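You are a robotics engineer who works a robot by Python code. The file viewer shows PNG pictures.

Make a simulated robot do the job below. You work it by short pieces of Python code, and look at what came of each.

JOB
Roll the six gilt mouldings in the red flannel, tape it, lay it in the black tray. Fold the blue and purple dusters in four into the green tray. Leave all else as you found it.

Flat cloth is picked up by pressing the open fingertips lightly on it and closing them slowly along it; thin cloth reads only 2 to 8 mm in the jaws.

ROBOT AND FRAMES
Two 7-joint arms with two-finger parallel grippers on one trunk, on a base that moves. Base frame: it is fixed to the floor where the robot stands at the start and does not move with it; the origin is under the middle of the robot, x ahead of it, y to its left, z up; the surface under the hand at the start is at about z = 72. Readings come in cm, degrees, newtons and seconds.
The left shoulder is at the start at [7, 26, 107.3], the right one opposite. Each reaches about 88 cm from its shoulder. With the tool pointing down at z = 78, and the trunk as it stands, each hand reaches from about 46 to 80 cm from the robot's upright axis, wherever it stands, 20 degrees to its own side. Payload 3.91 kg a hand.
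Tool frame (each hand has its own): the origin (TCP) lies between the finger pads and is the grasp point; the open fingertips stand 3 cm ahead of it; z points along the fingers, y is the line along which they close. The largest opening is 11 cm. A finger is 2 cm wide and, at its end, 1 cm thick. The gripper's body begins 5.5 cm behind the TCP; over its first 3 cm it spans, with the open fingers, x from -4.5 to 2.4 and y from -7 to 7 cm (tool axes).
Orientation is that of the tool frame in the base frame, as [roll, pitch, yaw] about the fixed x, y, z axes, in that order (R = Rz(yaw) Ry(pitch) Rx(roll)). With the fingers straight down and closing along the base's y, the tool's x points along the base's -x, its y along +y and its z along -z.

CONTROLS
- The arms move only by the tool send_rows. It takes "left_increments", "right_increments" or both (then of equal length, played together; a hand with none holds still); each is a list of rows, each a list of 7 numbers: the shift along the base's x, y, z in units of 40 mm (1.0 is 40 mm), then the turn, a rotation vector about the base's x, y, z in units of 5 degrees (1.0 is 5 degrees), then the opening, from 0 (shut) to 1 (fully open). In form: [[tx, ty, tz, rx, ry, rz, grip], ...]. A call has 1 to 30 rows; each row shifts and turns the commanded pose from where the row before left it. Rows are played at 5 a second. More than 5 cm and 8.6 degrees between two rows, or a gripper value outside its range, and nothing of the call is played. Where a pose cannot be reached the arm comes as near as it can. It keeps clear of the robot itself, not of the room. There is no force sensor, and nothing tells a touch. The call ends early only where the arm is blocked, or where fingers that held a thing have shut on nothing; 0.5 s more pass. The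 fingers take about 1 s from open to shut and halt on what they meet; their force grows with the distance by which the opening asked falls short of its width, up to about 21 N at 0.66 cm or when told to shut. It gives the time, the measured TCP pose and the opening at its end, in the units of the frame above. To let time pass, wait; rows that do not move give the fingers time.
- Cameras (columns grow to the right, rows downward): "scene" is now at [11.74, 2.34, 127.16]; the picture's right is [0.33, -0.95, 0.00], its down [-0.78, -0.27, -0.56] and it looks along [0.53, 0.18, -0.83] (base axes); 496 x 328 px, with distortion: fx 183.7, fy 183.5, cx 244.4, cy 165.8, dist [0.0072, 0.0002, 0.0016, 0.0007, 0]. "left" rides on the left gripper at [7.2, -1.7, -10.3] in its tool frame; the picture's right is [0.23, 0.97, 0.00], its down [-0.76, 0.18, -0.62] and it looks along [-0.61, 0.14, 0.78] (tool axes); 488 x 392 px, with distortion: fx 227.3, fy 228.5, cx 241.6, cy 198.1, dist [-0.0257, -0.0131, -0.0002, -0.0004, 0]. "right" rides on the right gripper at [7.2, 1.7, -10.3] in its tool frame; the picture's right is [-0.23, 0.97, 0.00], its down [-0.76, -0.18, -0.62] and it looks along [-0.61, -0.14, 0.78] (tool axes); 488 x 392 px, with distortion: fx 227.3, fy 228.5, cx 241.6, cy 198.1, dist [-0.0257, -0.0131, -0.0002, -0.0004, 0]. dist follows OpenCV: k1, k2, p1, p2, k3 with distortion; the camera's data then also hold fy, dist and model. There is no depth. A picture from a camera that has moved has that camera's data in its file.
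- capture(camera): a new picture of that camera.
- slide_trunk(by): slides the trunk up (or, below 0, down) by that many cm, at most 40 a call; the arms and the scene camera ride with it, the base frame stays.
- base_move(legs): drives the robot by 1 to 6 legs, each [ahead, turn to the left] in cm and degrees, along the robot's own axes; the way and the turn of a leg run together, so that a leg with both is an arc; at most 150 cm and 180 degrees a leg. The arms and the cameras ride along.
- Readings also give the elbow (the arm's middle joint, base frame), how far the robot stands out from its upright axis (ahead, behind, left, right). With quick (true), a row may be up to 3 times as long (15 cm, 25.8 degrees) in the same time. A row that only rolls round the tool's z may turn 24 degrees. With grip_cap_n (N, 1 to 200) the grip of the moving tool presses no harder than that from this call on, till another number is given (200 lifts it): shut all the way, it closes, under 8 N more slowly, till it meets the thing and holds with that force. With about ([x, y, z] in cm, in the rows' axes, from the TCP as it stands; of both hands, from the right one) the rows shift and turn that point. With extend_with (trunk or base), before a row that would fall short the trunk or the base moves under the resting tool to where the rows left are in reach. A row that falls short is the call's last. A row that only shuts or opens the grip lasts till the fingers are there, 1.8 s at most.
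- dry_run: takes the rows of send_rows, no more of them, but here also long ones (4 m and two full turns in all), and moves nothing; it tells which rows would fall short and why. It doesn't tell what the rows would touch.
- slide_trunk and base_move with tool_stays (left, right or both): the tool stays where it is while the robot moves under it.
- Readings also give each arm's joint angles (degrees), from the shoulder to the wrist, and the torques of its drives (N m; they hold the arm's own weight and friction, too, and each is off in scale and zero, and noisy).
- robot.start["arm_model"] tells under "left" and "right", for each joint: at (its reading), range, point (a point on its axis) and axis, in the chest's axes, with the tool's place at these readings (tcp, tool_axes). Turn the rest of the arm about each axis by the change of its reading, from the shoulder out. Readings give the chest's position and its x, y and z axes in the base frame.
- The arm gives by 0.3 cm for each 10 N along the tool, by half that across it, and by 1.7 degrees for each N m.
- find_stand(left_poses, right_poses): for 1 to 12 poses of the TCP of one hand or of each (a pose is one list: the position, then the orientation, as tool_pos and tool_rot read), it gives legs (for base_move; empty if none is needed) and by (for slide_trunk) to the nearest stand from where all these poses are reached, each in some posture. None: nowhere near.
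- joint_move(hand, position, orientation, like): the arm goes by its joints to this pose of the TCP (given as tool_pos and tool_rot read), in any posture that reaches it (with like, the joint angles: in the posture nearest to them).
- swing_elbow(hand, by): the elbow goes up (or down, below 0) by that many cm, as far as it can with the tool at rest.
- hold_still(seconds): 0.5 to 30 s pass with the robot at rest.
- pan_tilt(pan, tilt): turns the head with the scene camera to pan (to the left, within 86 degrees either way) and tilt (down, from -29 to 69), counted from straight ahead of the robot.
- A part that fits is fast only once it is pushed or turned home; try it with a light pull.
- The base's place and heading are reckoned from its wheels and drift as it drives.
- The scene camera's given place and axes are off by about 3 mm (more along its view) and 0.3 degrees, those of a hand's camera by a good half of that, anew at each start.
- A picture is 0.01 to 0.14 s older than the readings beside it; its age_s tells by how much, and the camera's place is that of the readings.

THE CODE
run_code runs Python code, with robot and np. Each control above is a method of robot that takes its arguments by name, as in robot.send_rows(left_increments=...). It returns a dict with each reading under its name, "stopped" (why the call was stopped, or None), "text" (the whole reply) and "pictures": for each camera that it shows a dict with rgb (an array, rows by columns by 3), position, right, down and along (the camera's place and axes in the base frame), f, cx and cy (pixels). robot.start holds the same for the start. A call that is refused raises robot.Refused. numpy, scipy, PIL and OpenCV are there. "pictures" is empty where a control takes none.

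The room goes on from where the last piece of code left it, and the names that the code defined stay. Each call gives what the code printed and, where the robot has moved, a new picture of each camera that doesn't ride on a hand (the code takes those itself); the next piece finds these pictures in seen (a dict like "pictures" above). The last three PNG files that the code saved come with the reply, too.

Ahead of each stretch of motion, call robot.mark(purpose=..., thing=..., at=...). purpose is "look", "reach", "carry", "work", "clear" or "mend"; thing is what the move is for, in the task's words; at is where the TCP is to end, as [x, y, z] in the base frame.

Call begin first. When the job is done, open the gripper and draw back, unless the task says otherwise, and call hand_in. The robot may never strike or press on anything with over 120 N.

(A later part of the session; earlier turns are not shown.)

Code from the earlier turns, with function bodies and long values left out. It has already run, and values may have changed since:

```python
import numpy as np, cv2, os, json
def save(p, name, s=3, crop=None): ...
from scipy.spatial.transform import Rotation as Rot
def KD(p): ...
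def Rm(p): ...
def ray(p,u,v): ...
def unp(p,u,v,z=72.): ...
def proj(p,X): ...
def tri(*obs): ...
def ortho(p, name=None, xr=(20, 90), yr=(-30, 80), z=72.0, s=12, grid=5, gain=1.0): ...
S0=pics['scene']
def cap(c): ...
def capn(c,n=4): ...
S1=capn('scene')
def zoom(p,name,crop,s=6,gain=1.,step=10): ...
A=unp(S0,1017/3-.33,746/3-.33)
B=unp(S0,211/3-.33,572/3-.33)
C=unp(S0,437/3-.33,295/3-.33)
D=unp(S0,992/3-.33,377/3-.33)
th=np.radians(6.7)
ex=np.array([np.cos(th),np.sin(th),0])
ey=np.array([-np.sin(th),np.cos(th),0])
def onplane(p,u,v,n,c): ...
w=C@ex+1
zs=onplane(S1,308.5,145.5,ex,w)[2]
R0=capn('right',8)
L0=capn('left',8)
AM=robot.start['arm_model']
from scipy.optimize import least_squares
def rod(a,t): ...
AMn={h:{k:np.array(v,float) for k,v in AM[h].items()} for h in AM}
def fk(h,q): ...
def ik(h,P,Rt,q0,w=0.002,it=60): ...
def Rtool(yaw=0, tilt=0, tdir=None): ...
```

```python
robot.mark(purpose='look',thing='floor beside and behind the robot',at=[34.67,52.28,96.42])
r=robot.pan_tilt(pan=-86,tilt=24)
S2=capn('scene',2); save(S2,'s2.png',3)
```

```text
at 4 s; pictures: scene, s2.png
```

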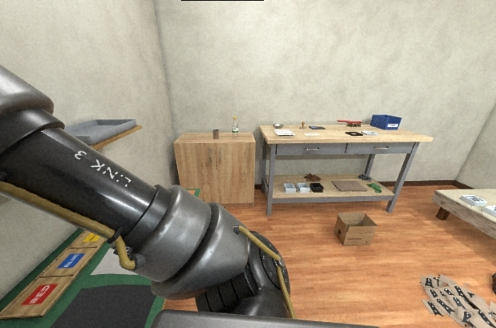

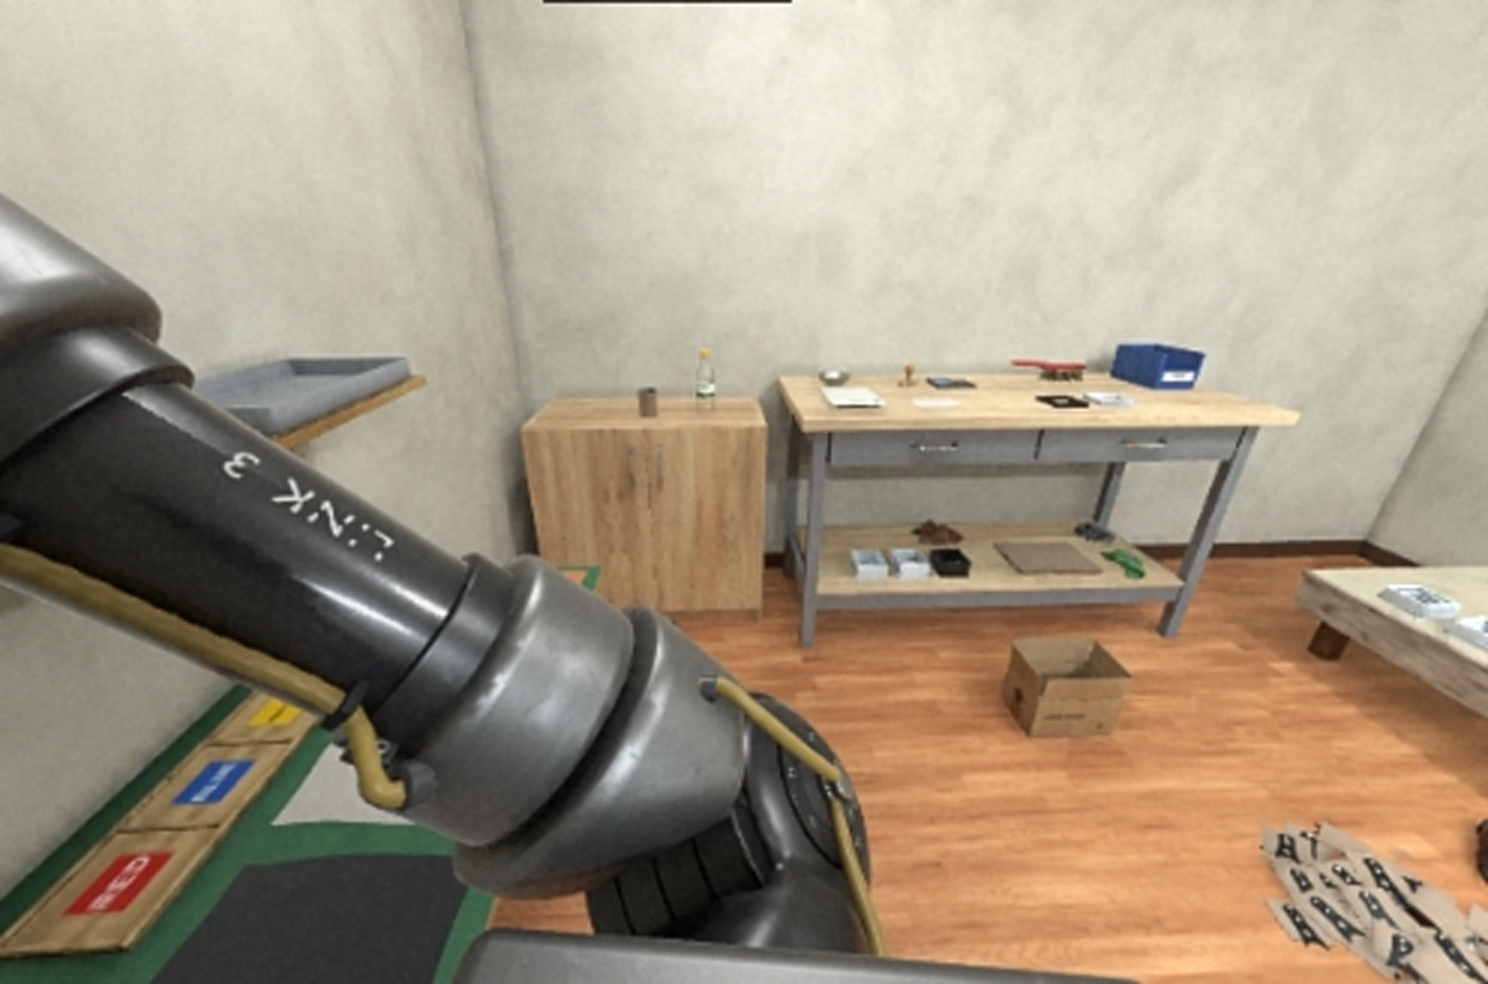

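```python
rng=np.random.default_rng(0)
def ikall(h,P,Rt,n=12):
    m=AMn[h];sol=[]
    for k in range(n):
        q0=m['range'][:,0]+rng.random(7)*(m['range'][:,1]-m['range'][:,0])
        if k==0:q0=np.array([30,60,-20,90,-40,0,60.]) if h=='left' else np.array([30,60,20,90,40,0,-60.])
        q,e=ik(h,P,Rt,q0,it=40)
        if e<.1: sol.append(q)
    return sol
import time;t0=time.time()
for zc in (107,120):
  for x,y in [(34,10),(42,10),(50,0),(62,10),(70,10)]:
    s=ikall('left',np.array([x,y,75.-zc]),Rtool(0),4)
    print(zc,x,y,len(s),[ (q.round().astype(int).tolist(),fk('left',q)[2][3].round().tolist()) for q in s[:2]])
print(time.time()-t0)
print(robot.find_stand(left_poses=[[30,35,75,180,0,180]],right_poses=[[30,12,75,180,0,180]])['text'])
```

```text
107 34 10 0 []
107 42 10 3 [([88, 15, -100, 116, -82, -6, -169], [44.0, 33.0, -2.0]), ([88, 15, -99, 116, -82, -6, -170], [44.0, 33.0, -2.0])]
107 50 0 0 []
107 62 10 1 [([87, 4, -98, 55, -82, 2, 141], [45.0, 26.0, -2.0])]
107 70 10 1 [([59, -13, -10, 43, 12, -102, 4], [40.0, 17.0, -16.0])]
120 34 10 0 []
120 42 10 0 []
120 50 0 2 [([70, -2, -95, 67, -78, -17, 159], [42.0, 21.0, -13.0]), ([73, -3, -101, 69, -75, -13, 161], [43.0, 21.0, -12.0])]
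120 62 10 2 [([69, -2, -77, 29, -77, -21, 116], [42.0, 22.0, -13.0]), ([72, -2, -91, 32, -74, -9, 123], [43.0, 22.0, -12.0])]
120 70 10 0 []
0.8220217227935791
legs: []
by: 0.0
at 4 s; pictures: scene
```

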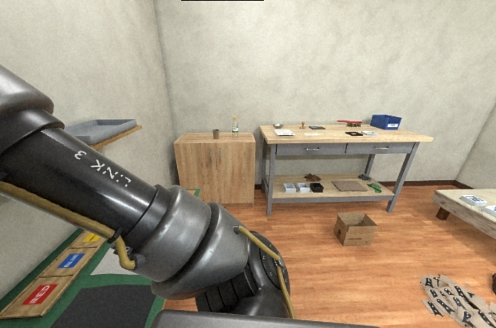

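```python
def rodb(a,t):
    a=a/np.linalg.norm(a);Kx=np.array([[0,-a[2],a[1]],[a[2],0,-a[0]],[-a[1],a[0],0]])
    return np.eye(3)+np.sin(t)[:,None,None]*Kx+(1-np.cos(t))[:,None,None]*(Kx@Kx)
def fkb(h,Q):
    m=AMn[h];N=len(Q);Rr=np.tile(np.eye(3),(N,1,1));t=np.zeros((N,3));pts=np.zeros((N,7,3));axs=np.zeros((N,7,3))
    for i in range(7):
        p=m['point'][i];pts[:,i]=Rr@p+t;axs[:,i]=Rr@m['axis'][i]
        Ri=rodb(m['axis'][i],np.radians(Q[:,i]-m['at'][i]))
        t=t+np.einsum('nij,nj->ni',Rr,p-Ri@p);Rr=Rr@Ri
    return Rr@m['tcp']+t,Rr@m['tool_axes'].T,pts,axs
def ikb(h,P,Rt,N=150,it=45,Q0=None,marg=1.):
    m=AMn[h];lo=m['range'][:,0]+marg;hi=m['range'][:,1]-marg
    Q=lo+rng.random((N,7))*(hi-lo) if Q0 is None else np.clip(np.array(Q0,float),lo,hi)
    for k in range(it):
        p,Rr,pts,axs=fkb(h,Q)
        e=np.c_[P-p,20*Rot.from_matrix(Rt@Rr.transpose(0,2,1)).as_rotvec()]
        J=np.concatenate([np.cross(axs,p[:,None]-pts),20*axs],2).transpose(0,2,1)
        free=np.ones(Q.shape,bool)
        for _ in range(2):
            Jf=J*free[:,None,:]
            dq=np.degrees(np.einsum('nij,ni->nj',Jf,np.linalg.solve(Jf@Jf.transpose(0,2,1)+1.0*np.eye(6),e[...,None])[...,0]))
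            free&=~(((Q<=lo+1e-6)&(dq<0))|((Q>=hi-1e-6)&(dq>0)))
        dq*=np.minimum(1,25/np.maximum(np.abs(dq).max(1),1e-9))[:,None]
        Q=np.clip(Q+dq,lo,hi)
    ok=np.linalg.norm(e,axis=1)<.1
    return Q[ok]
def margin(h,Q):
    m=AMn[h];return np.minimum(Q-m['range'][:,0],m['range'][:,1]-Q).min(1)
def best(h,P,Rt,N=120):
    Q=ikb(h,np.array(P,float),Rt,N)
    if len(Q)==0:return None
    mg=margin(h,Q);i=mg.argmax();return Q[i],mg[i]
t0=time.time()
for zc in (97,107,120):
  for x,y in [(36,10),(45,10),(55,10),(65,10)]:
    for yaw in (0,-90,90):
      b=best('left',[x,y,75.-zc],Rtool(yaw))
      print(zc,x,y,yaw,None if b is None else (b[0].round().astype(int).tolist(),round(b[1]),fk('left',b[0])[2][3].round().tolist()))
print(time.time()-t0)
```

```text
97 36 10 0 ([133, -1, -137, 134, -30, 7, -150], 10, [36.0, 23.0, 24.0])
97 36 10 -90 ([131, 1, -133, 134, -34, 7, 120], 10, [37.0, 24.0, 23.0])
97 36 10 90 ([130, 3, -131, 134, -37, 7, -60], 10, [37.0, 25.0, 23.0])
97 45 10 0 ([130, 1, -141, 117, -31, 17, -164], 6, [38.0, 25.0, 22.0])
97 45 10 -90 ([119, 10, -123, 116, -54, 15, 102], 24, [41.0, 30.0, 17.0])
97 45 10 90 ([120, 10, -123, 116, -53, 15, -78], 24, [41.0, 30.0, 17.0])
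97 55 10 0 ([104, 11, -106, 88, -78, 14, 166], 6, [44.0, 31.0, 9.0])
97 55 10 -90 ([112, 9, -120, 91, -63, 21, 82], 21, [43.0, 29.0, 13.0])
97 55 10 90 ([115, 8, -125, 92, -58, 23, -96], 22, [42.0, 28.0, 14.0])
97 65 10 0 ([107, -2, -128, 56, -66, 35, 150], 18, [44.0, 22.0, 9.0])
97 65 10 -90 ([107, -2, -129, 57, -65, 36, 61], 18, [44.0, 22.0, 9.0])
97 65 10 90 ([107, -2, -127, 56, -67, 35, -121], 17, [44.0, 22.0, 9.0])
107 36 10 0 ([112, 0, -135, 129, -42, -7, -153], 12, [43.0, 24.0, 12.0])
107 36 10 -90 ([104, 7, -122, 129, -57, -7, 116], 15, [44.0, 28.0, 8.0])
107 36 10 90 ([104, 7, -122, 129, -58, -7, -64], 15, [44.0, 28.0, 7.0])
107 45 10 0 ([110, 4, -134, 112, -44, 5, -168], 4, [43.0, 27.0, 11.0])
107 45 10 -90 ([104, 9, -124, 112, -56, 2, 99], 23, [44.0, 30.0, 8.0])
107 45 10 90 ([101, 11, -119, 111, -61, 1, -83], 23, [44.0, 31.0, 6.0])
107 55 10 0 ([94, 11, -109, 85, -72, 5, 164], 8, [45.0, 30.0, 2.0])
107 55 10 -90 ([100, 8, -120, 87, -62, 11, 79], 22, [45.0, 29.0, 5.0])
107 55 10 90 ([103, 6, -127, 88, -55, 14, -98], 20, [44.0, 28.0, 7.0])
107 65 10 0 ([95, -3, -125, 50, -64, 26, 147], 20, [45.0, 22.0, 2.0])
107 65 10 -90 ([95, -2, -125, 50, -65, 26, 56], 19, [45.0, 22.0, 1.0])
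107 65 10 90 ([94, -2, -123, 49, -67, 24, -125], 17, [45.0, 22.0, 1.0])
120 36 10 0 ([89, 2, -135, 115, -48, -18, -164], 8, [45.0, 25.0, -3.0])
120 36 10 -90 ([83, 7, -126, 114, -58, -20, 103], 21, [44.0, 28.0, -6.0])
120 36 10 90 ([84, 7, -127, 114, -57, -20, -77], 20, [44.0, 28.0, -6.0])
120 45 10 0 ([69, 15, -96, 94, -80, -21, 168], 4, [42.0, 33.0, -14.0])
120 45 10 -90 ([83, 10, -120, 97, -60, -11, 86], 24, [44.0, 30.0, -6.0])
120 45 10 90 ([85, 9, -123, 98, -57, -10, -93], 24, [44.0, 29.0, -5.0])
120 55 10 0 ([76, 8, -105, 69, -70, -7, 151], 14, [44.0, 29.0, -10.0])
120 55 10 -90 ([82, 6, -119, 72, -60, 1, 68], 24, [44.0, 27.0, -7.0])
120 55 10 90 ([83, 6, -121, 73, -58, 2, -110], 26, [44.0, 27.0, -6.0])
120 65 10 0 ([58, -6, -18, 25, -56, -75, 70], 17, [40.0, 21.0, -18.0])
120 65 10 -90 ([58, -6, -19, 24, -57, -74, -19], 17, [40.0, 21.0, -17.0])
120 65 10 90 ([55, -6, -14, 29, -52, -80, 155], 17, [39.0, 21.0, -19.0])
3.09871768951416
at 4 s; pictures: none, as the robot has not moved
```

```python
def bestdown(h,P,Rt,N=60):
    sg=1 if h=='left' else -1
    Q0=np.array([20,20,0,70,0,-80,0.])+rng.normal(size=(N,7))*np.array([20,20,35,20,30,15,50])
    Q=ikb(h,np.array(P,float),Rt,Q0=Q0)
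    Q=Q[(np.abs(Q[:,2])<80)]
    if len(Q)==0:return None
    mg=margin(h,Q);i=mg.argmax();return Q[i],mg[i]
for zc in (115,122,130):
  for x,y in [(34,10),(40,10),(48,0),(48,10),(55,10),(62,10),(48,35)]:
      b=bestdown('left',[x,y,75.-zc],Rtool(0))
      print(zc,x,y,None if b is None else (b[0].round().astype(int).tolist(),round(b[1]),(fk('left',b[0])[2][3]+[0,0,zc]).round().tolist()))
```

```text
115 34 10 None
115 40 10 None
115 48 0 None
115 48 10 None
115 55 10 None
115 62 10 ([39, -10, -13, 67, 2, -107, 15], 8, [33.0, 19.0, 88.0])
115 48 35 None
122 34 10 ([-2, 1, -31, 116, 0, -114, 31], 1, [9.0, 25.0, 84.0])
122 40 10 ([5, -3, -26, 107, 0, -113, 26], 2, [13.0, 23.0, 85.0])
122 48 0 ([20, -12, -30, 82, 0, -106, 33], 9, [22.0, 16.0, 89.0])
122 48 10 ([16, -6, -21, 93, 1, -109, 21], 6, [20.0, 21.0, 87.0])
122 55 10 ([26, -8, -17, 77, 0, -104, 19], 11, [26.0, 20.0, 90.0])
122 62 10 ([51, -5, -16, 35, -64, -79, 78], 18, [38.0, 22.0, 100.0])
122 48 35 ([13, 3, 12, 97, 0, -111, -12], 4, [19.0, 29.0, 86.0])
130 34 10 ([-4, 2, -30, 104, 0, -99, 31], 16, [7.0, 26.0, 92.0])
130 40 10 ([3, -2, -25, 95, -1, -99, 26], 16, [12.0, 24.0, 92.0])
130 48 0 ([33, -8, -33, 53, -70, -78, 101], 14, [30.0, 19.0, 100.0])
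130 48 10 ([15, -5, -24, 80, 14, -95, 11], 18, [19.0, 21.0, 94.0])
130 55 10 ([33, -3, -17, 52, -54, -82, 70], 20, [30.0, 23.0, 100.0])
130 62 10 ([50, -7, -24, 20, -34, -65, 52], 16, [38.0, 20.0, 108.0])
130 48 35 ([12, 2, 12, 84, -1, -96, -12], 19, [18.0, 28.0, 94.0])
at 4 s; pictures: none, as the robot has not moved
```

```python
def bestup(h,P,Rt,N=50):
    sg=1 if h=='left' else -1
    Q0=np.array([95,15,-115,90,-55,5,0.])+rng.normal(size=(N,7))*np.array([20,15,25,25,20,30,90])
    Q=ikb(h,np.array(P,float),Rt,Q0=Q0,it=30)
    Q=Q[(Q[:,2]<-50)&(Q[:,1]<80)]
    if len(Q)==0:return None
    mg=margin(h,Q);i=mg.argmax();return Q[i],mg[i]
for zc in (107,118):
  for x,y,z in [(38,8,75),(48,8,75),(48,8,100),(58,8,75),(66,8,75)]:
      row=[]
      for tl in (-60,-45,-30,-15,0,15,30,45,60,75):
        b=bestup('left',[x,y,z-zc],Rtool(-90,tl,0),30)
        row.append('--' if b is None else '%2d'%b[1])
      print(zc,x,y,z,row)
```

```text
107 38 8 75 ['13', '21', '23', '26', '20', '12', ' 5', ' 1', '--', '13']
107 48 8 75 ['--', ' 1', '18', '23', '25', '22', '18', '10', '12', '21']
107 48 8 100 [' 2', ' 2', '13', '22', '25', '22', '19', '10', ' 3', '--']
107 58 8 75 ['--', '--', '--', '14', '23', '23', '24', '20', '29', '22']
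107 66 8 75 ['--', '--', '--', '--', '14', '24', '28', '29', '42', '27']
118 38 8 75 ['--', '18', '22', '25', '23', '19', ' 7', '13', ' 8', '15']
118 48 8 75 ['--', '--', '17', '23', '25', '23', '20', '27', '19', ' 9']
118 48 8 100 ['--', ' 1', '18', '21', '25', '25', '16', ' 9', ' 1', '--']
118 58 8 75 ['--', '--', '--', '11', '23', '27', '29', '42', '35', '20']
118 66 8 75 ['--', '--', '--', '--', ' 1', '23', '31', '38', '39', '32']
at 4 s; pictures: none, as the robot has not moved
```

```python
ST={}
def upd(r):
    for k,v in r.items():
        if k not in('pictures',): ST[k]=v
    return r
def brief():
    print('t',ST['t'],'stopped',ST['stopped'],'base',ST['robot x, y, heading'],'chest z',ST['chest position'][2])
    for h in('left','right'):
        print(' ',h,ST[h+'_tool_pos'],ST[h+'_tool_rot'],'w',ST[h+'_grip_width'],'q',ST[h+'_joint angles'],'elb',ST[h+'_elbow'])
robot.mark(purpose='reach',thing='gilt mouldings',at=[37,40.5,97])
upd(robot.base_move(legs=[[-32,0]])); brief()
bl=bestup('left',[47.5,19,98-107.3],Rtool(180),80); print(bl)
sg=np.array([1,1,1,1,1,1,1])
Q=ikb('right',np.array([46,-21,98-107.3]),Rtool(190),Q0=np.array([110,15,-115,110,-55,15,0.])+rng.normal(size=(80,7))*15)
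br=Q[margin('right',Q).argmax()];print(br)
```

```text
t 6.6 stopped None base [-32.91, -0.38, -0.3] chest z 107.27
  left [1.75, 52.35, 96.4] [-179.9, 0.0, 180.0] w 10.99 q [-3.3, 130.7, -6.5, 121.3, -58.2, 28.8, 128.6] elb [-21.5, 55.0, 131.4]
  right [-1.77, 5.79, 103.62] [-180.0, 0.0, -179.9] w 10.99 q [139.1, -5.4, -92.9, 112.6, -59.4, 40.9, -141.8] elb [-1.4, -19.3, 135.4]
(array([ 135.13617211,   23.04171478, -124.01823533,  113.60159471,
        -60.8672549 ,   32.1279522 ,   -3.60552375]), np.float64(22.981764665619906))
[ 136.46001228   26.46732077 -124.23506162  117.66127126  -61.51281995
   31.2579463   -13.4448972 ]
at 7 s; pictures: scene
```

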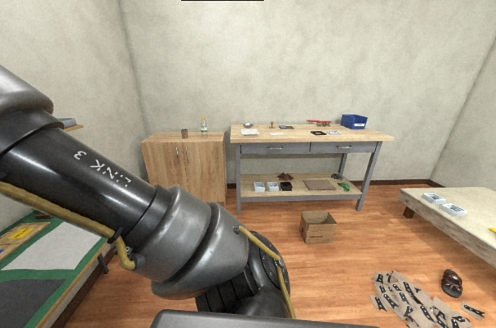

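```python
def eul(Rt): return Rot.from_matrix(Rt).as_euler('xyz',degrees=True).round(2).tolist()
upd(robot.pan_tilt(pan=0,tilt=55))
robot.mark(purpose='reach',thing='gilt moulding right of the flannel',at=[13.1,-21.5,98])
upd(robot.joint_move(hand='right',position=[13.1,-21.5,98],orientation=eul(Rtool(190)),like=br.round(1).tolist())); brief()
robot.mark(purpose='reach',thing='gilt moulding left of the flannel',at=[14.6,18.5,98])
upd(robot.joint_move(hand='left',position=[14.6,18.5,98],orientation=eul(Rtool(180)),like=bl[0].round(1).tolist())); brief()
```

```text
t 11.6 stopped None base [-32.91, -0.38, -0.3] chest z 107.26
  left [1.69, 52.33, 96.43] [-179.9, 0.1, 180.0] w 10.99 q [-3.3, 130.7, -6.5, 121.3, -58.2, 28.8, 128.6] elb [-21.5, 55.0, 131.4]
  right [13.07, -21.49, 97.99] [-179.9, 0.2, 10.1] w 10.99 q [135.1, 28.0, -121.9, 117.4, -64.5, 31.1, -14.9] elb [-0.3, -41.4, 130.6]
t 16.9 stopped None base [-32.91, -0.38, -0.3] chest z 107.25
  left [14.62, 18.49, 98.0] [-179.8, -0.1, 0.0] w 10.99 q [134.7, 22.3, -123.1, 113.2, -61.4, 32.1, -3.0] elb [0.8, 38.0, 131.4]
  right [13.12, -21.5, 97.97] [-179.9, 0.2, 10.2] w 10.99 q [135.1, 28.0, -122.0, 117.4, -64.5, 31.1, -15.0] elb [-0.3, -41.4, 130.6]
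at 17 s; pictures: scene
```

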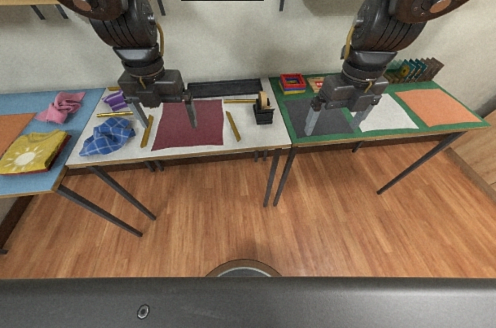

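```python
S3=capn('scene',3)
def arc(s,l,a):
    x,y,h=s;h=np.radians(h);a_=np.radians(a)
    c=l if abs(a_)<1e-6 else 2*l/a_*np.sin(a_/2)
    return (x+c*np.cos(h+a_/2),y+c*np.sin(h+a_/2),np.degrees(h+a_))
s0=ST['robot x, y, heading']
def res(v):
    s=arc(arc(s0,v[0],v[1]),v[0],6.7-s0[2]-v[1]); return [s[0]+8.2,s[1]-18.2]
v=least_squares(res,[16,60]).x;legs=[[round(v[0],1),round(v[1],1)],[round(v[0],1),round(6.7-s0[2]-v[1],1)]];print(legs)
robot.mark(purpose='reach',thing='gilt mouldings',at=[37,42,98])
upd(robot.base_move(legs=legs));brief()
S4=capn('scene',4);L4=capn('left',4);R4=capn('right',4)
save(S4,'s.png',3);save(L4,'l.png',2);save(R4,'r.png',2)
```

```text
[[np.float64(16.4), np.float64(71.0)], [np.float64(16.4), np.float64(-64.0)]]
t 23.4 stopped None base [-7.15, 18.97, 4.8] chest z 107.25
  left [38.73, 41.49, 97.94] [-179.8, 0.0, 4.8] w 10.99 q [134.5, 22.3, -123.0, 113.1, -61.5, 32.1, -3.1] elb [23.4, 59.9, 131.3]
  right [40.59, 1.56, 97.96] [-180.0, 0.2, 14.5] w 10.99 q [134.9, 28.0, -121.8, 117.3, -64.8, 31.0, -14.6] elb [28.9, -19.4, 130.6]
at 23 s; pictures: scene, s.png, l.png, r.png
```

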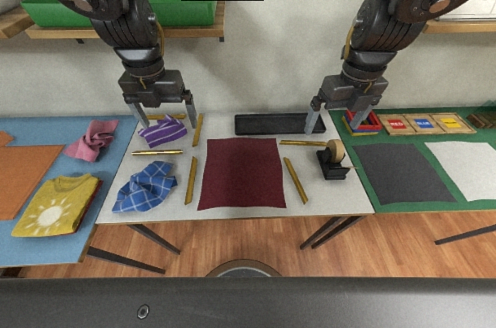

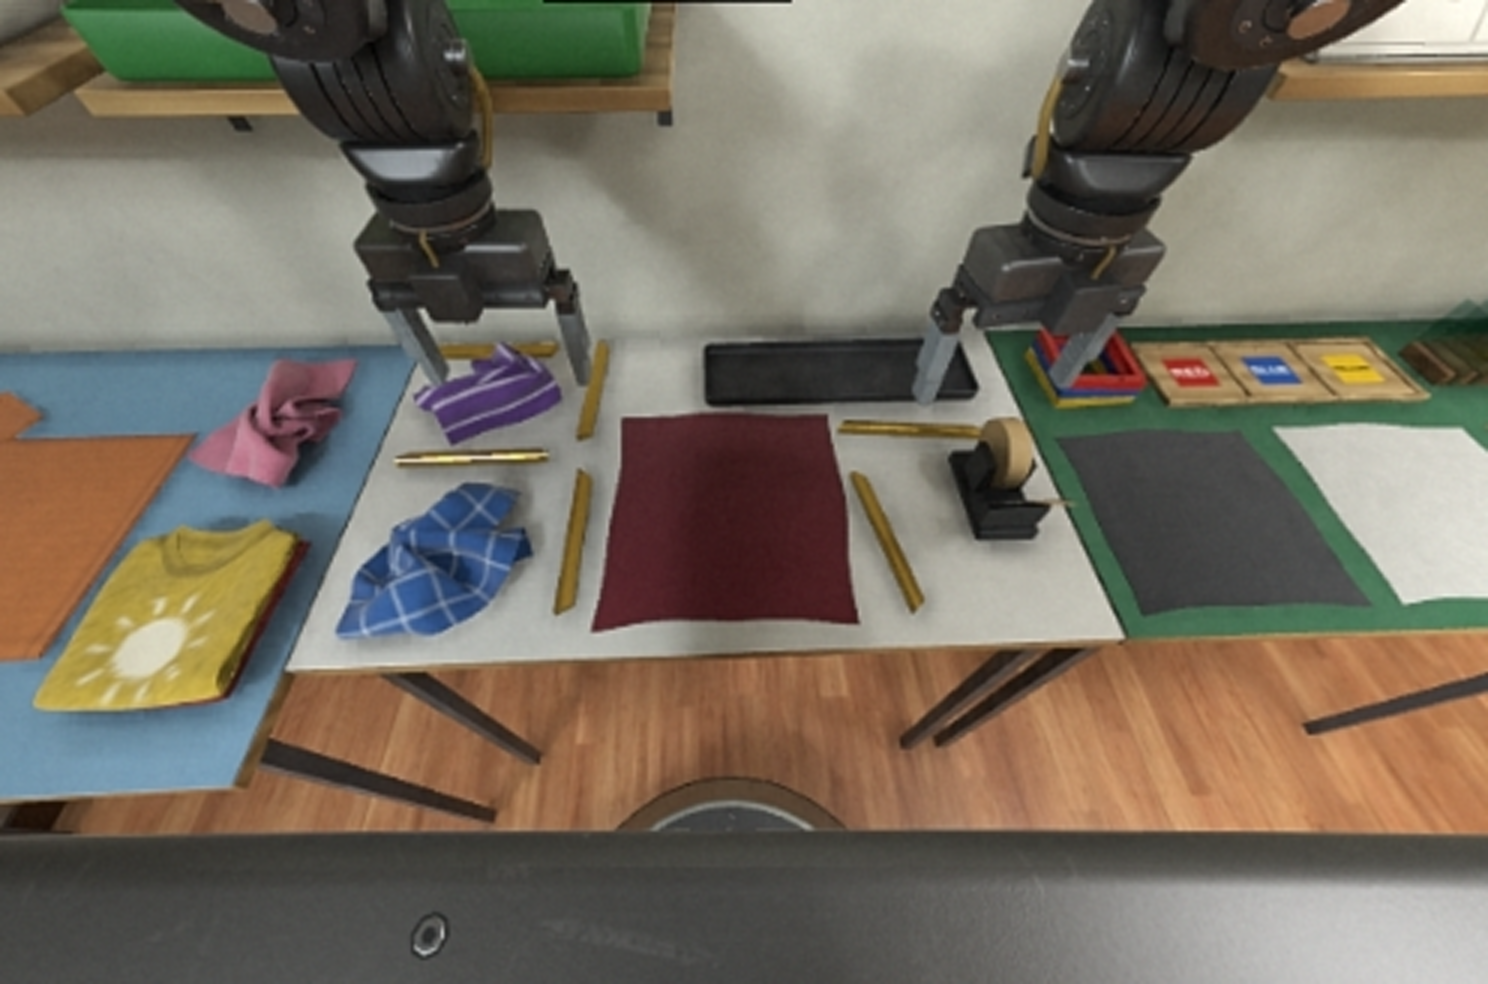

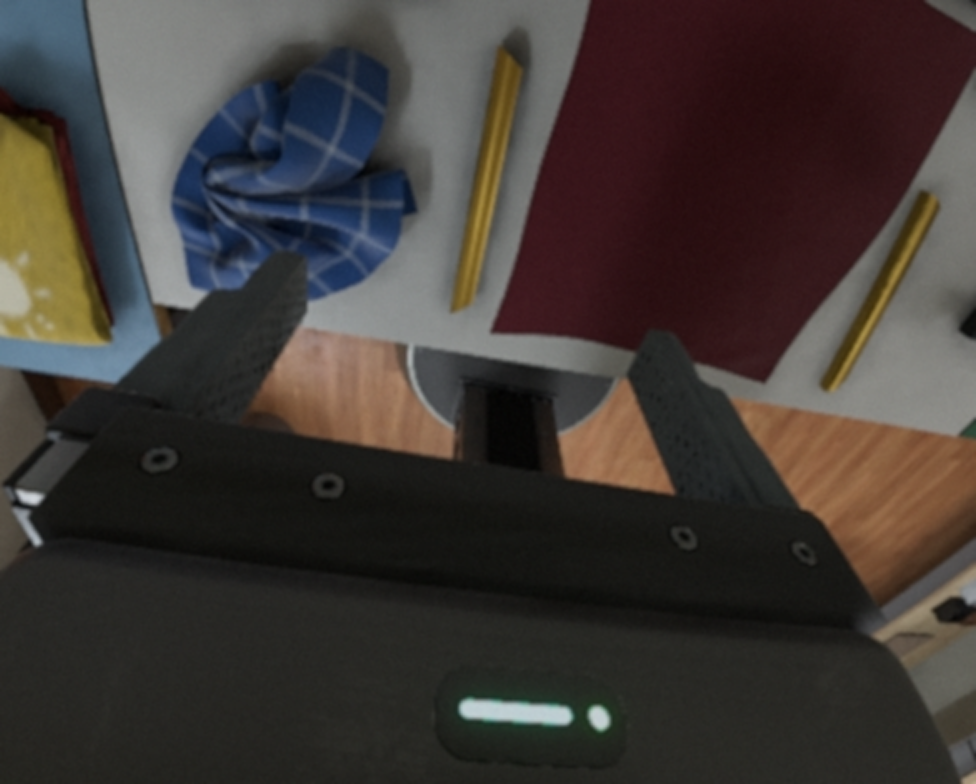

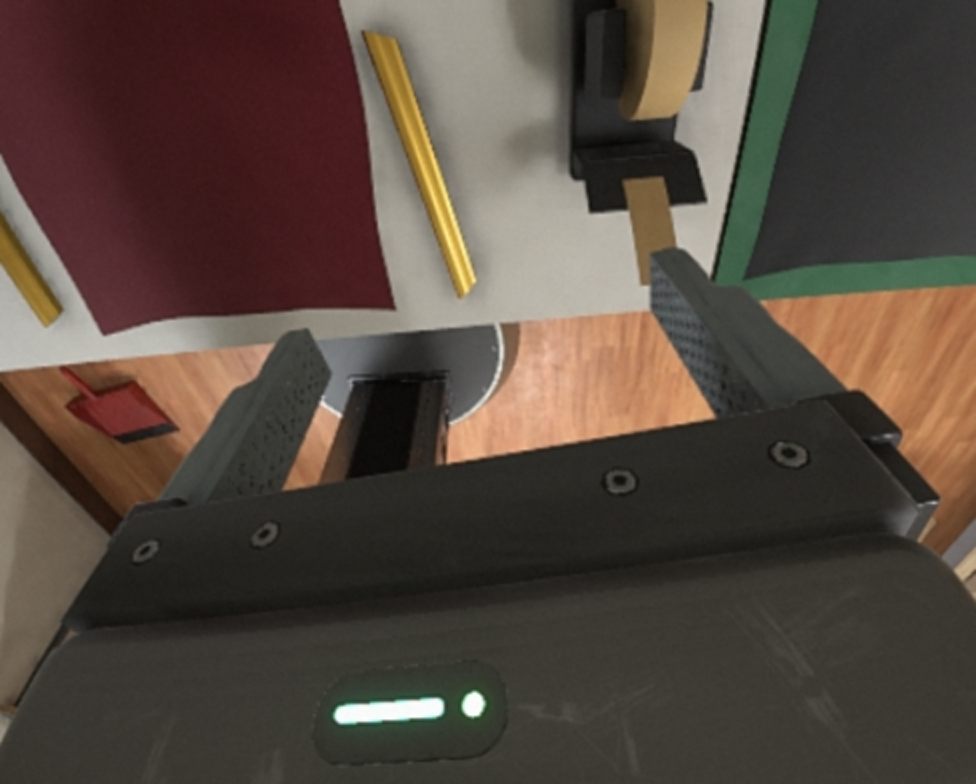

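```python
f3=lambda u,v:(u/3-.333,v/3-.333)
f2=lambda u,v:(u/2-.25,v/2-.25)
A=unp(S4,*f3(1124,639)); B=unp(S4,*f3(286,669)); C=unp(S4,*f3(416,345)); D=unp(S4,*f3(981,330))
print(A,B,C,D)
for a,b in [(A,B),(D,C)]:
    d=b-a; print(np.degrees(np.arctan2(-d[0],d[1])),np.linalg.norm(d))
print(tri((S4,*f3(592,631)),(L4,*f2(493,332)),(R4,*f2(103,335))))
print(tri((S4,*f3(859,624)),(L4,*f2(766,381)),(R4,*f2(396,310))))
print(tri((L4,*f2(493,332)),(R4,*f2(103,335))))
print(tri((L4,*f2(766,381)),(R4,*f2(396,310))))
TH=6.9
RT=Rot.from_euler('z',-TH,degrees=True).as_matrix()  # base -> table frame
def toT(p):
    q=dict(p)
    for k in('position','right','down','along'): q[k]=RT@np.array(p[k],float)
    return q
def cT(c,n=4): return toT(capn(c,n))
S4t,L4t,R4t=toT(S4),toT(L4),toT(R4)
ortho(S4t,'o1.png',xr=(22,82),yr=(-28,68),s=14,gain=1.2);ortho(L4t,'o2.png',xr=(22,62),yr=(-5,65),s=18,gain=1.6);ortho(R4t,'o3.png',xr=(22,62),yr=(-25,40),s=18,gain=1.2);
```

```text
[ 29.36618548 -18.15020363  72.        ] [19.07342038 66.50317347 72.        ] [67.97262702 74.08131123 72.        ] [ 78.78098081 -12.04349616  72.        ]
6.932404101770194 85.2768155317188
7.153019035032174 86.80036267358815
(array([25.67906434, 36.70960989, 72.06180514]), [0.28, 0.33, 0.14])
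(array([28.85043646,  8.85155937, 72.00134757]), [0.26, 0.37, 0.15])
(array([25.9909249 , 36.51092085, 72.42168446]), [0.1, 0.1])
(array([29.08778861,  8.84745363, 72.32971029]), [0.19, 0.19])
at 23 s; pictures: o1.png, o2.png, o3.png
```

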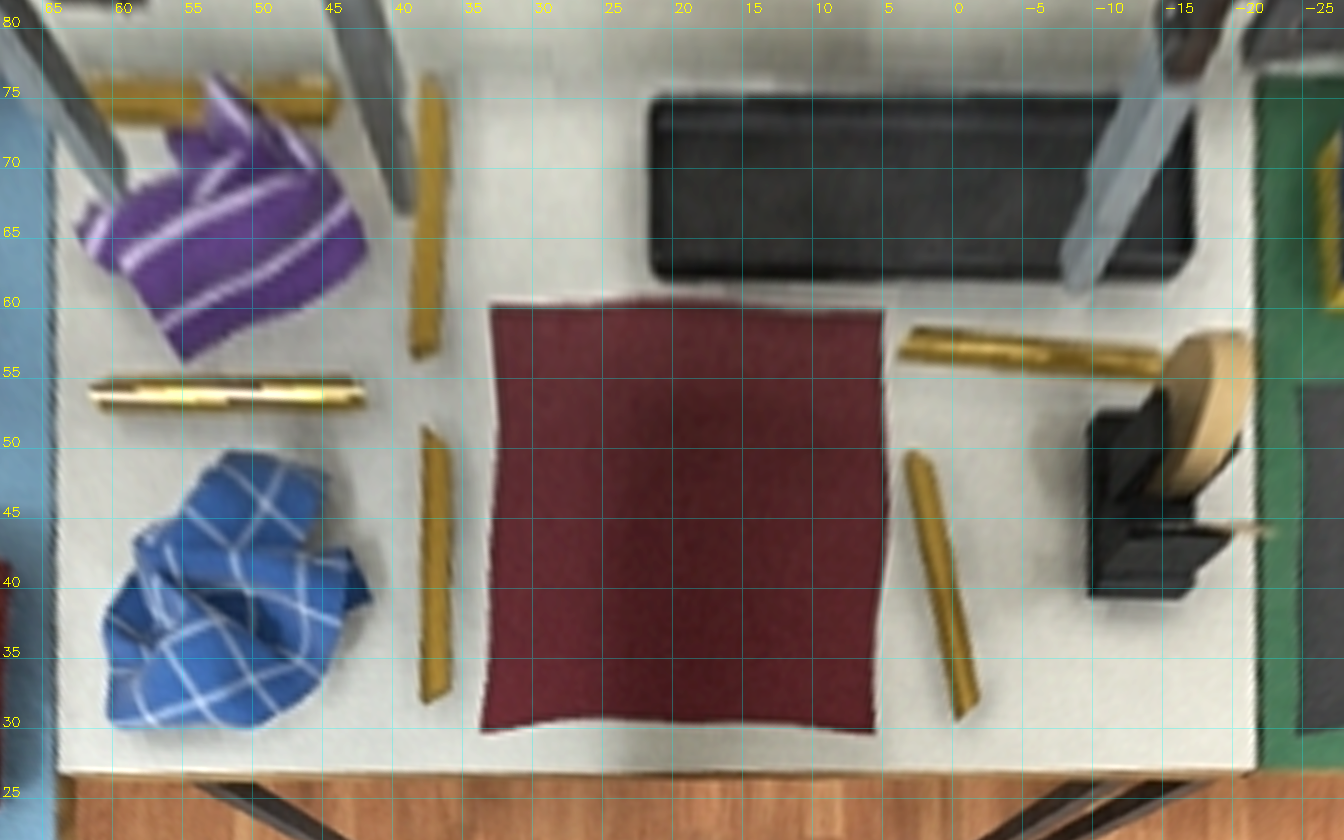

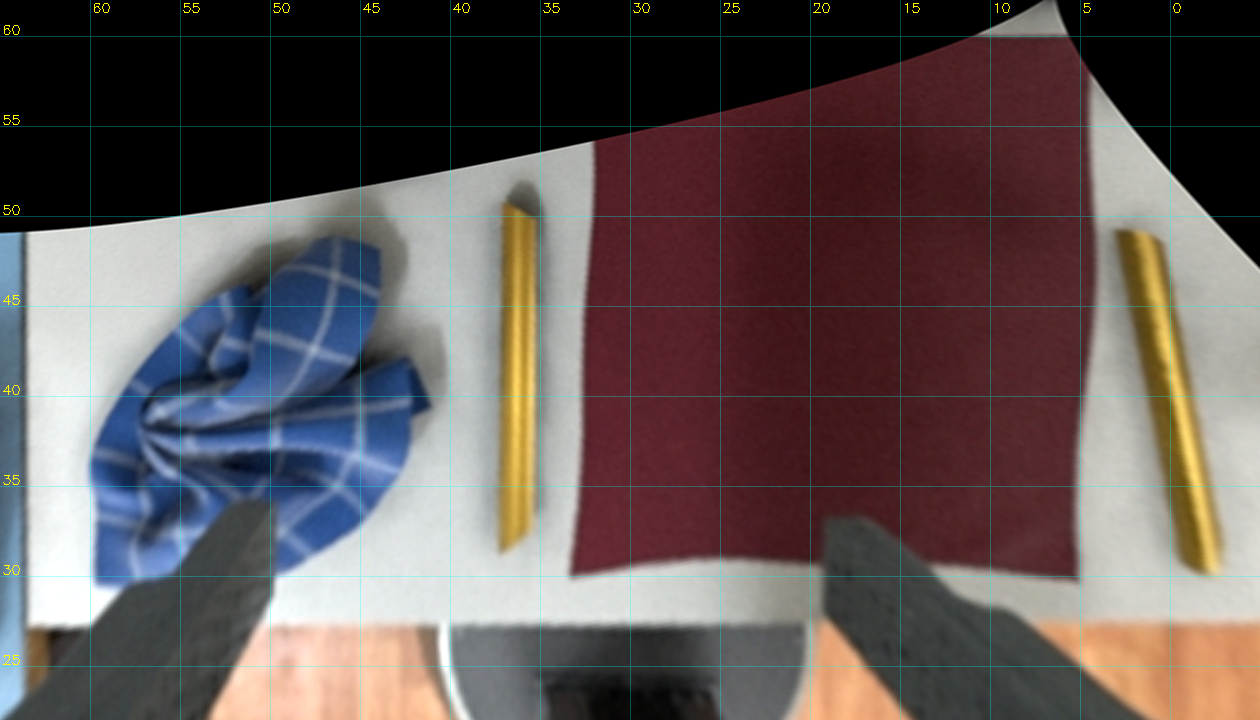

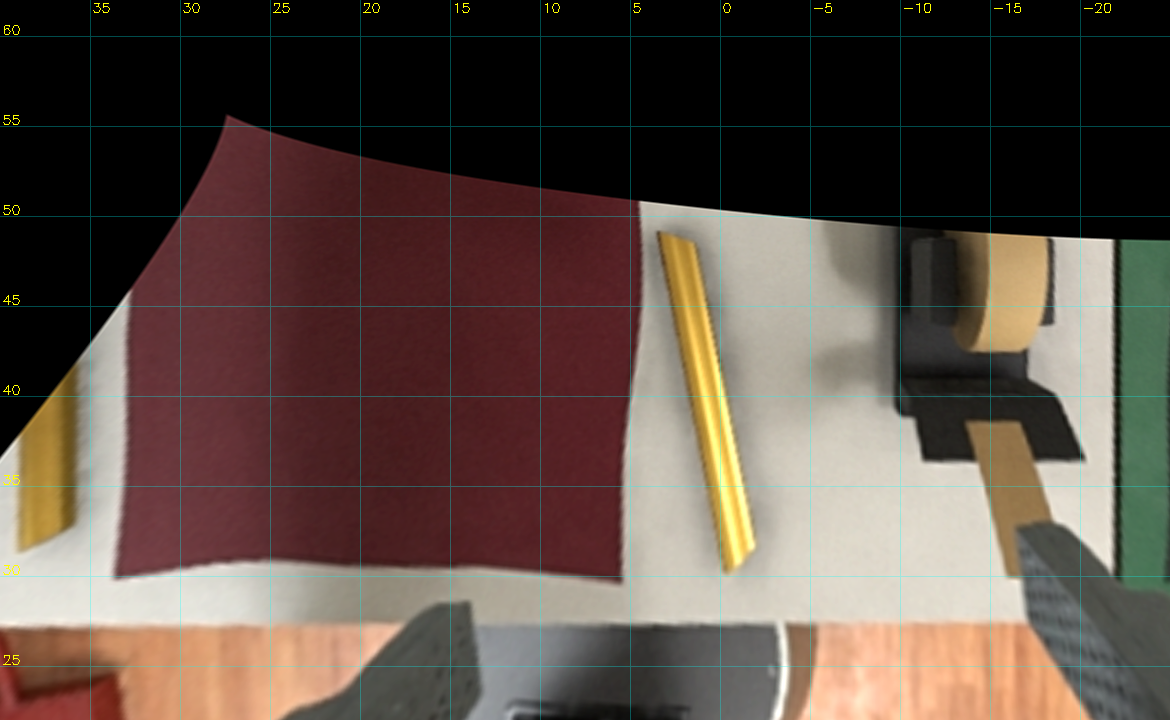

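```python
a=zoom(L4t,'z1.png',(205,10,285,170),7,gain=1.5)
a=zoom(R4t,'z2.png',(165,5,255,160),7,gain=1.2)
a=zoom(R4t,'z3.png',(270,0,375,160),7,gain=1.6)
print(L4t['position'],R4t['position'],S4t['position'])
print(tri((L4t,*f2(451,313)),(R4t,*f2(49,327))))
print(tri((L4t,*f2(472,304)),(R4t,*f2(61,311))))
```

```text
[ 50.81602386  37.93990932 108.25      ] [ 47.98203939  -4.12428129 108.23      ] [  7.44139009  19.45693484 127.26      ]
(array([31.83780895, 37.15969995, 73.15363719]), [0.01, 0.01])
(array([32.88734353, 35.49646029, 72.64824356]), [0.09, 0.09])
at 23 s; pictures: z1.png, z2.png, z3.png
```

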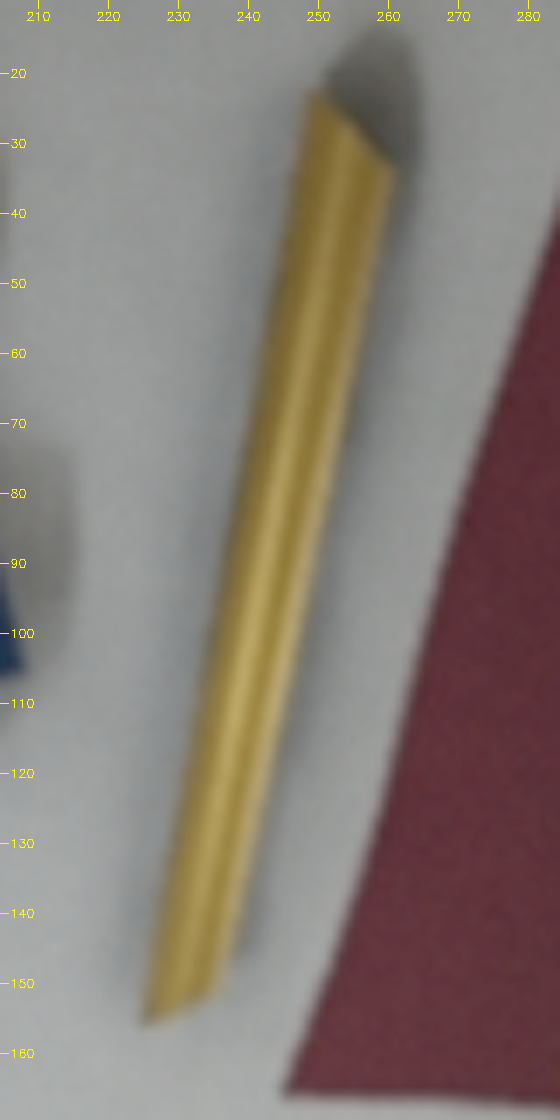

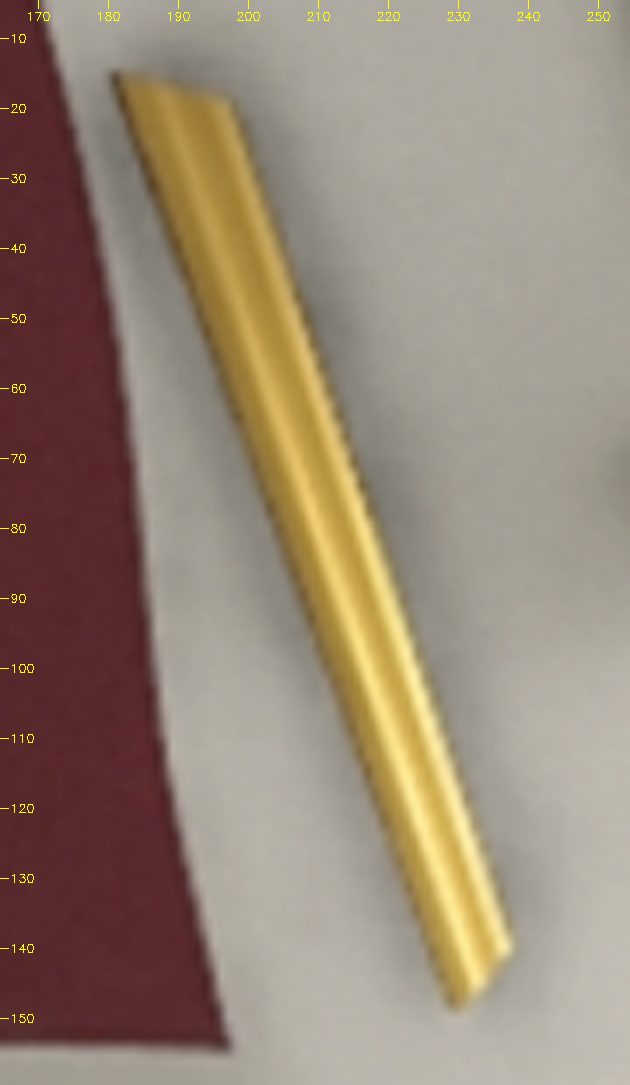

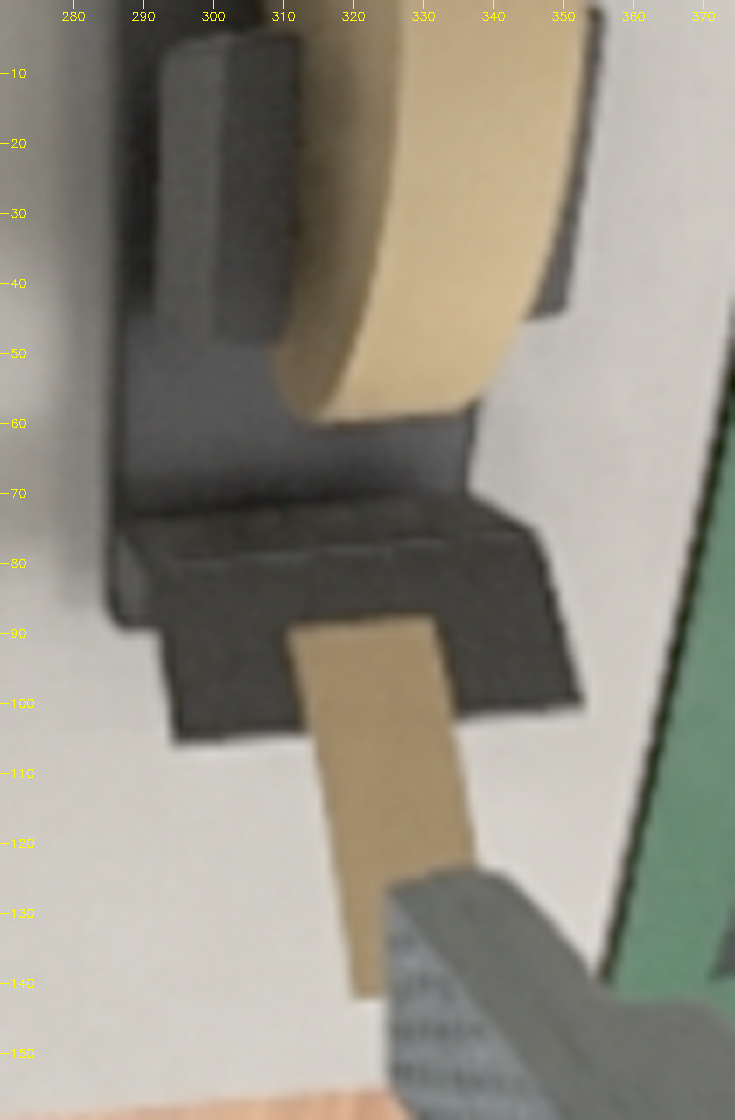

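```python
from scipy.spatial.transform import Slerp
RB=RT.T
GR={'left':11.,'right':11.}
def pose(h):
    return RT@np.array(ST[h+'_tool_pos'],float), RT@Rot.from_euler('xyz',ST[h+'_tool_rot'],degrees=True).as_matrix()
def W(p=None,R=None,g=None,v=3.6,n=None,w=7.8): return dict(p=p,R=R,g=g,v=v,n=n,w=w)
def sample(h,wps,smooth=1,start=None):
    p,Rr=pose(h) if start is None else start
    g=GR[h];P=[p];Q=[Rot.from_matrix(Rr).as_quat()];G=[g]
    for w in wps:
        p1=p if w['p'] is None else np.array(w['p'],float);R1=Rr if w['R'] is None else w['R'];g1=g if w['g'] is None else w['g']
        rv=Rot.from_matrix(R1@Rr.T).as_rotvec()
        n=max(1,int(np.ceil(max(np.linalg.norm(p1-p)/w['v'],np.degrees(np.linalg.norm(rv))/w['w'])-1e-6)))
        if w['n']:n=max(n,w['n'])
        for i in range(1,n+1):
            s=i/n;P.append(p+(p1-p)*s);q=(Rot.from_rotvec(rv*s)*Rot.from_matrix(Rr)).as_quat()
            Q.append(q if q@Q[-1]>0 else -q);G.append(g+(g1-g)*s)
        p,Rr,g=p1,R1,g1
    P=np.array(P);Q=np.array(Q)
    for _ in range(smooth):
        if len(P)>2:
            P[1:-1]=.25*P[:-2]+.5*P[1:-1]+.25*P[2:];Q[1:-1]=.25*Q[:-2]+.5*Q[1:-1]+.25*Q[2:]
    return P,Rot.from_quat(Q).as_matrix(),np.array(G)
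def torows(P,Rs,G):
    rows=[]
    for i in range(1,len(P)):
        d=RB@(P[i]-P[i-1])/4.;rv=RB@Rot.from_matrix(Rs[i]@Rs[i-1].T).as_rotvec(degrees=True)/5.
        rows.append([float(x) for x in(*d,*rv,np.clip(G[i]/11.,0,1))])
    return rows
def chestT():
    return RT@np.array(ST['chest position'],float), RT@np.array(ST['chest axes'],float).T
def boxd(p,lo,hi): return np.linalg.norm(np.maximum(0,np.maximum(np.array(lo)-p,p-np.array(hi))),axis=-1)
OBST={'shelfL':([53.6,22,110.2],[78,130,112.2]),'tray':([55,25,112],[78,64,117.5]),'shelfR':([53.6,-140,110.2],[78,-21.5,116]),'wall':([76.8,-200,0],[100,200,250])}
def toolpts(p,Rr):
    c=[[x,y,z] for x in(-4.5,2.4) for y in(-7,7) for z in(-5.5,-8.5,-12)]+[[x,y,z] for x in(5.5,9.5) for y in(-3.8,3.8) for z in(-9,-13.5)]
    return p+np.array(c)@Rr.T
def clearance(h,q,p,Rr):
    c,Rc=chestT();_,_,pts,_=fk(h,q);pts=c+pts@Rc.T
    S=np.r_[np.linspace(pts[3],pts[4],8),np.linspace(pts[4],pts[5],3),np.linspace(pts[5],pts[6],3),np.linspace(pts[2],pts[3],6)]
    rad=np.r_[[6.5,6],[4.5]*6,[5.2]*3,[5]*3,[6]*6]
    tp=toolpts(p,Rr);out={}
    for k,(lo,hi) in OBST.items(): out[k]=min((boxd(S,lo,hi)-rad).min(),boxd(tp,lo,hi).min())
    out['table']=min(tp[:,2].min(),(S[:,2]-rad).min())-72
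    return out
def predict(h,P,Rs):
    c,Rc=chestT();q=np.array(ST[h+'_joint angles'],float);worst={};emax=0;mg=999
    for p,Rr in zip(P,Rs):
        q,e=ik(h,Rc.T@(p-c),Rc.T@Rr,q,it=15);emax=max(emax,e);mg=min(mg,margin(h,q[None])[0])
        for k,v in clearance(h,q,p,Rr).items(): worst[k]=min(worst.get(k,99),v)
    print(' pred',h,'err %.1f margin %d'%(emax,mg),{k:round(float(v),1) for k,v in worst.items() if v<8},'q',q.round().astype(int).tolist())
    return worst
def ypt(Rr):
    z=Rr[:,2];t=np.degrees(np.arccos(np.clip(-z[2],-1,1)));td=np.degrees(np.arctan2(z[1],z[0]))
    a=np.array([np.sin(np.radians(td)),-np.cos(np.radians(td)),0]);R0_=rod(a,np.radians(-t))@Rr
    return round(float(np.degrees(np.arctan2(-R0_[1,0],-R0_[0,0]))%360),1),round(float(t),1),round(float(td))
def show():
    print('t',ST['t'],'stopped',ST['stopped'],'chest z',ST['chest position'][2])
    for h in('left','right'):
        p,Rr=pose(h);cl=clearance(h,ST[h+'_joint angles'],p,Rr)
        print(' ',h,p.round(2),'yaw/tilt/dir',ypt(Rr),'w',ST[h+'_grip_width'],'q',np.round(ST[h+'_joint angles']).astype(int).tolist(),'tq',ST[h+'_joint torques'][:5],{k:round(float(v),1) for k,v in cl.items() if v<5})
def go(left=None,right=None,dry=False,smooth=1,check=True,start={},**kw):
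    S={h:sample(h,w,smooth,start.get(h)) for h,w in(('left',left),('right',right)) if w}
    rows={h:torows(*s) for h,s in S.items()};n=max(len(r) for r in rows.values())
    for h in rows: rows[h]+= [[0,0,0,0,0,0,rows[h][-1][6]]]*(n-len(rows[h]))
    if dry:
        print('rows',{h:len(s[0])-1 for h,s in S.items()})
        for h,s in S.items(): predict(h,s[0],s[1])
        k=int(np.ceil(n/30));rr={}
        for h,s in S.items():
            idx=np.minimum(np.r_[np.arange(0,n,k),n],len(s[0])-1);rr[h+'_increments']=torows(s[0][idx],s[1][idx],s[2][idx])
        print(robot.dry_run(**rr)['text']);return
    k=int(np.ceil(n/30));b=np.linspace(0,n,k+1).round().astype(int)
    for i in range(k):
        r=upd(robot.send_rows(**{h+'_increments':rows[h][b[i]:b[i+1]] for h in rows},**kw))
        for h in rows: GR[h]=rows[h][b[i+1]-1][6]*11
        if r['stopped']: print('STOPPED',r['stopped'],r['text'][:600]);break
    if check: show()
    return r
def mark(purpose,thing,p): robot.mark(purpose=purpose,thing=thing,at=[round(float(x),1) for x in RB@np.array(p,float)])
show()
wl=[W([41.3,36.3,83],Rtool(180),4.5)];wr=[W([39.9,0.65,83],Rtool(190.8),4.5)]
go(wl,wr,dry=True)
mark('reach','gilt mouldings beside the flannel',[41.3,36.3,75.3])
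go(wl,wr)
L5=cT('left');R5=cT('right');save(L5,'l.png',2);save(R5,'r.png',2)
```

```text
t 23.4 stopped None chest z 107.25
  left [43.43 36.54 97.94] yaw/tilt/dir (177.9, 0.2, 88) w 10.99 q [134, 22, -123, 113, -62, 32, -3] tq [19.49, -0.8, 5.77, -3.28, -0.08] {'shelfL': 0.5, 'tray': 2.0}
  right [40.48 -3.33 97.96] yaw/tilt/dir (187.6, 0.2, -172) w 10.99 q [135, 28, -122, 117, -65, 31, -15] tq [15.61, -1.97, 7.39, -2.42, -0.09] {}
rows {'left': 5, 'right': 5}
 pred left err 0.0 margin 19 {'shelfL': 0.5, 'tray': 2.0} q [117, 21, -127, 120, -55, 10, 5]
 pred right err 0.0 margin 19 {} q [116, 21, -125, 120, -57, 9, -9]
every row is in reach
t 24.9 stopped None chest z 107.26
  left [41.21 36.28 83.  ] yaw/tilt/dir (179.8, 0.2, 116) w 4.51 q [117, 21, -127, 120, -55, 10, 5] tq [21.49, -0.28, 6.08, -1.65, -0.09] {}
  right [39.9   0.63 83.  ] yaw/tilt/dir (190.9, 0.2, 74) w 4.55 q [116, 22, -125, 120, -57, 9, -9] tq [16.68, -0.69, 7.11, 0.0, 0.11] {}
at 25 s; pictures: scene, l.png, r.png
```

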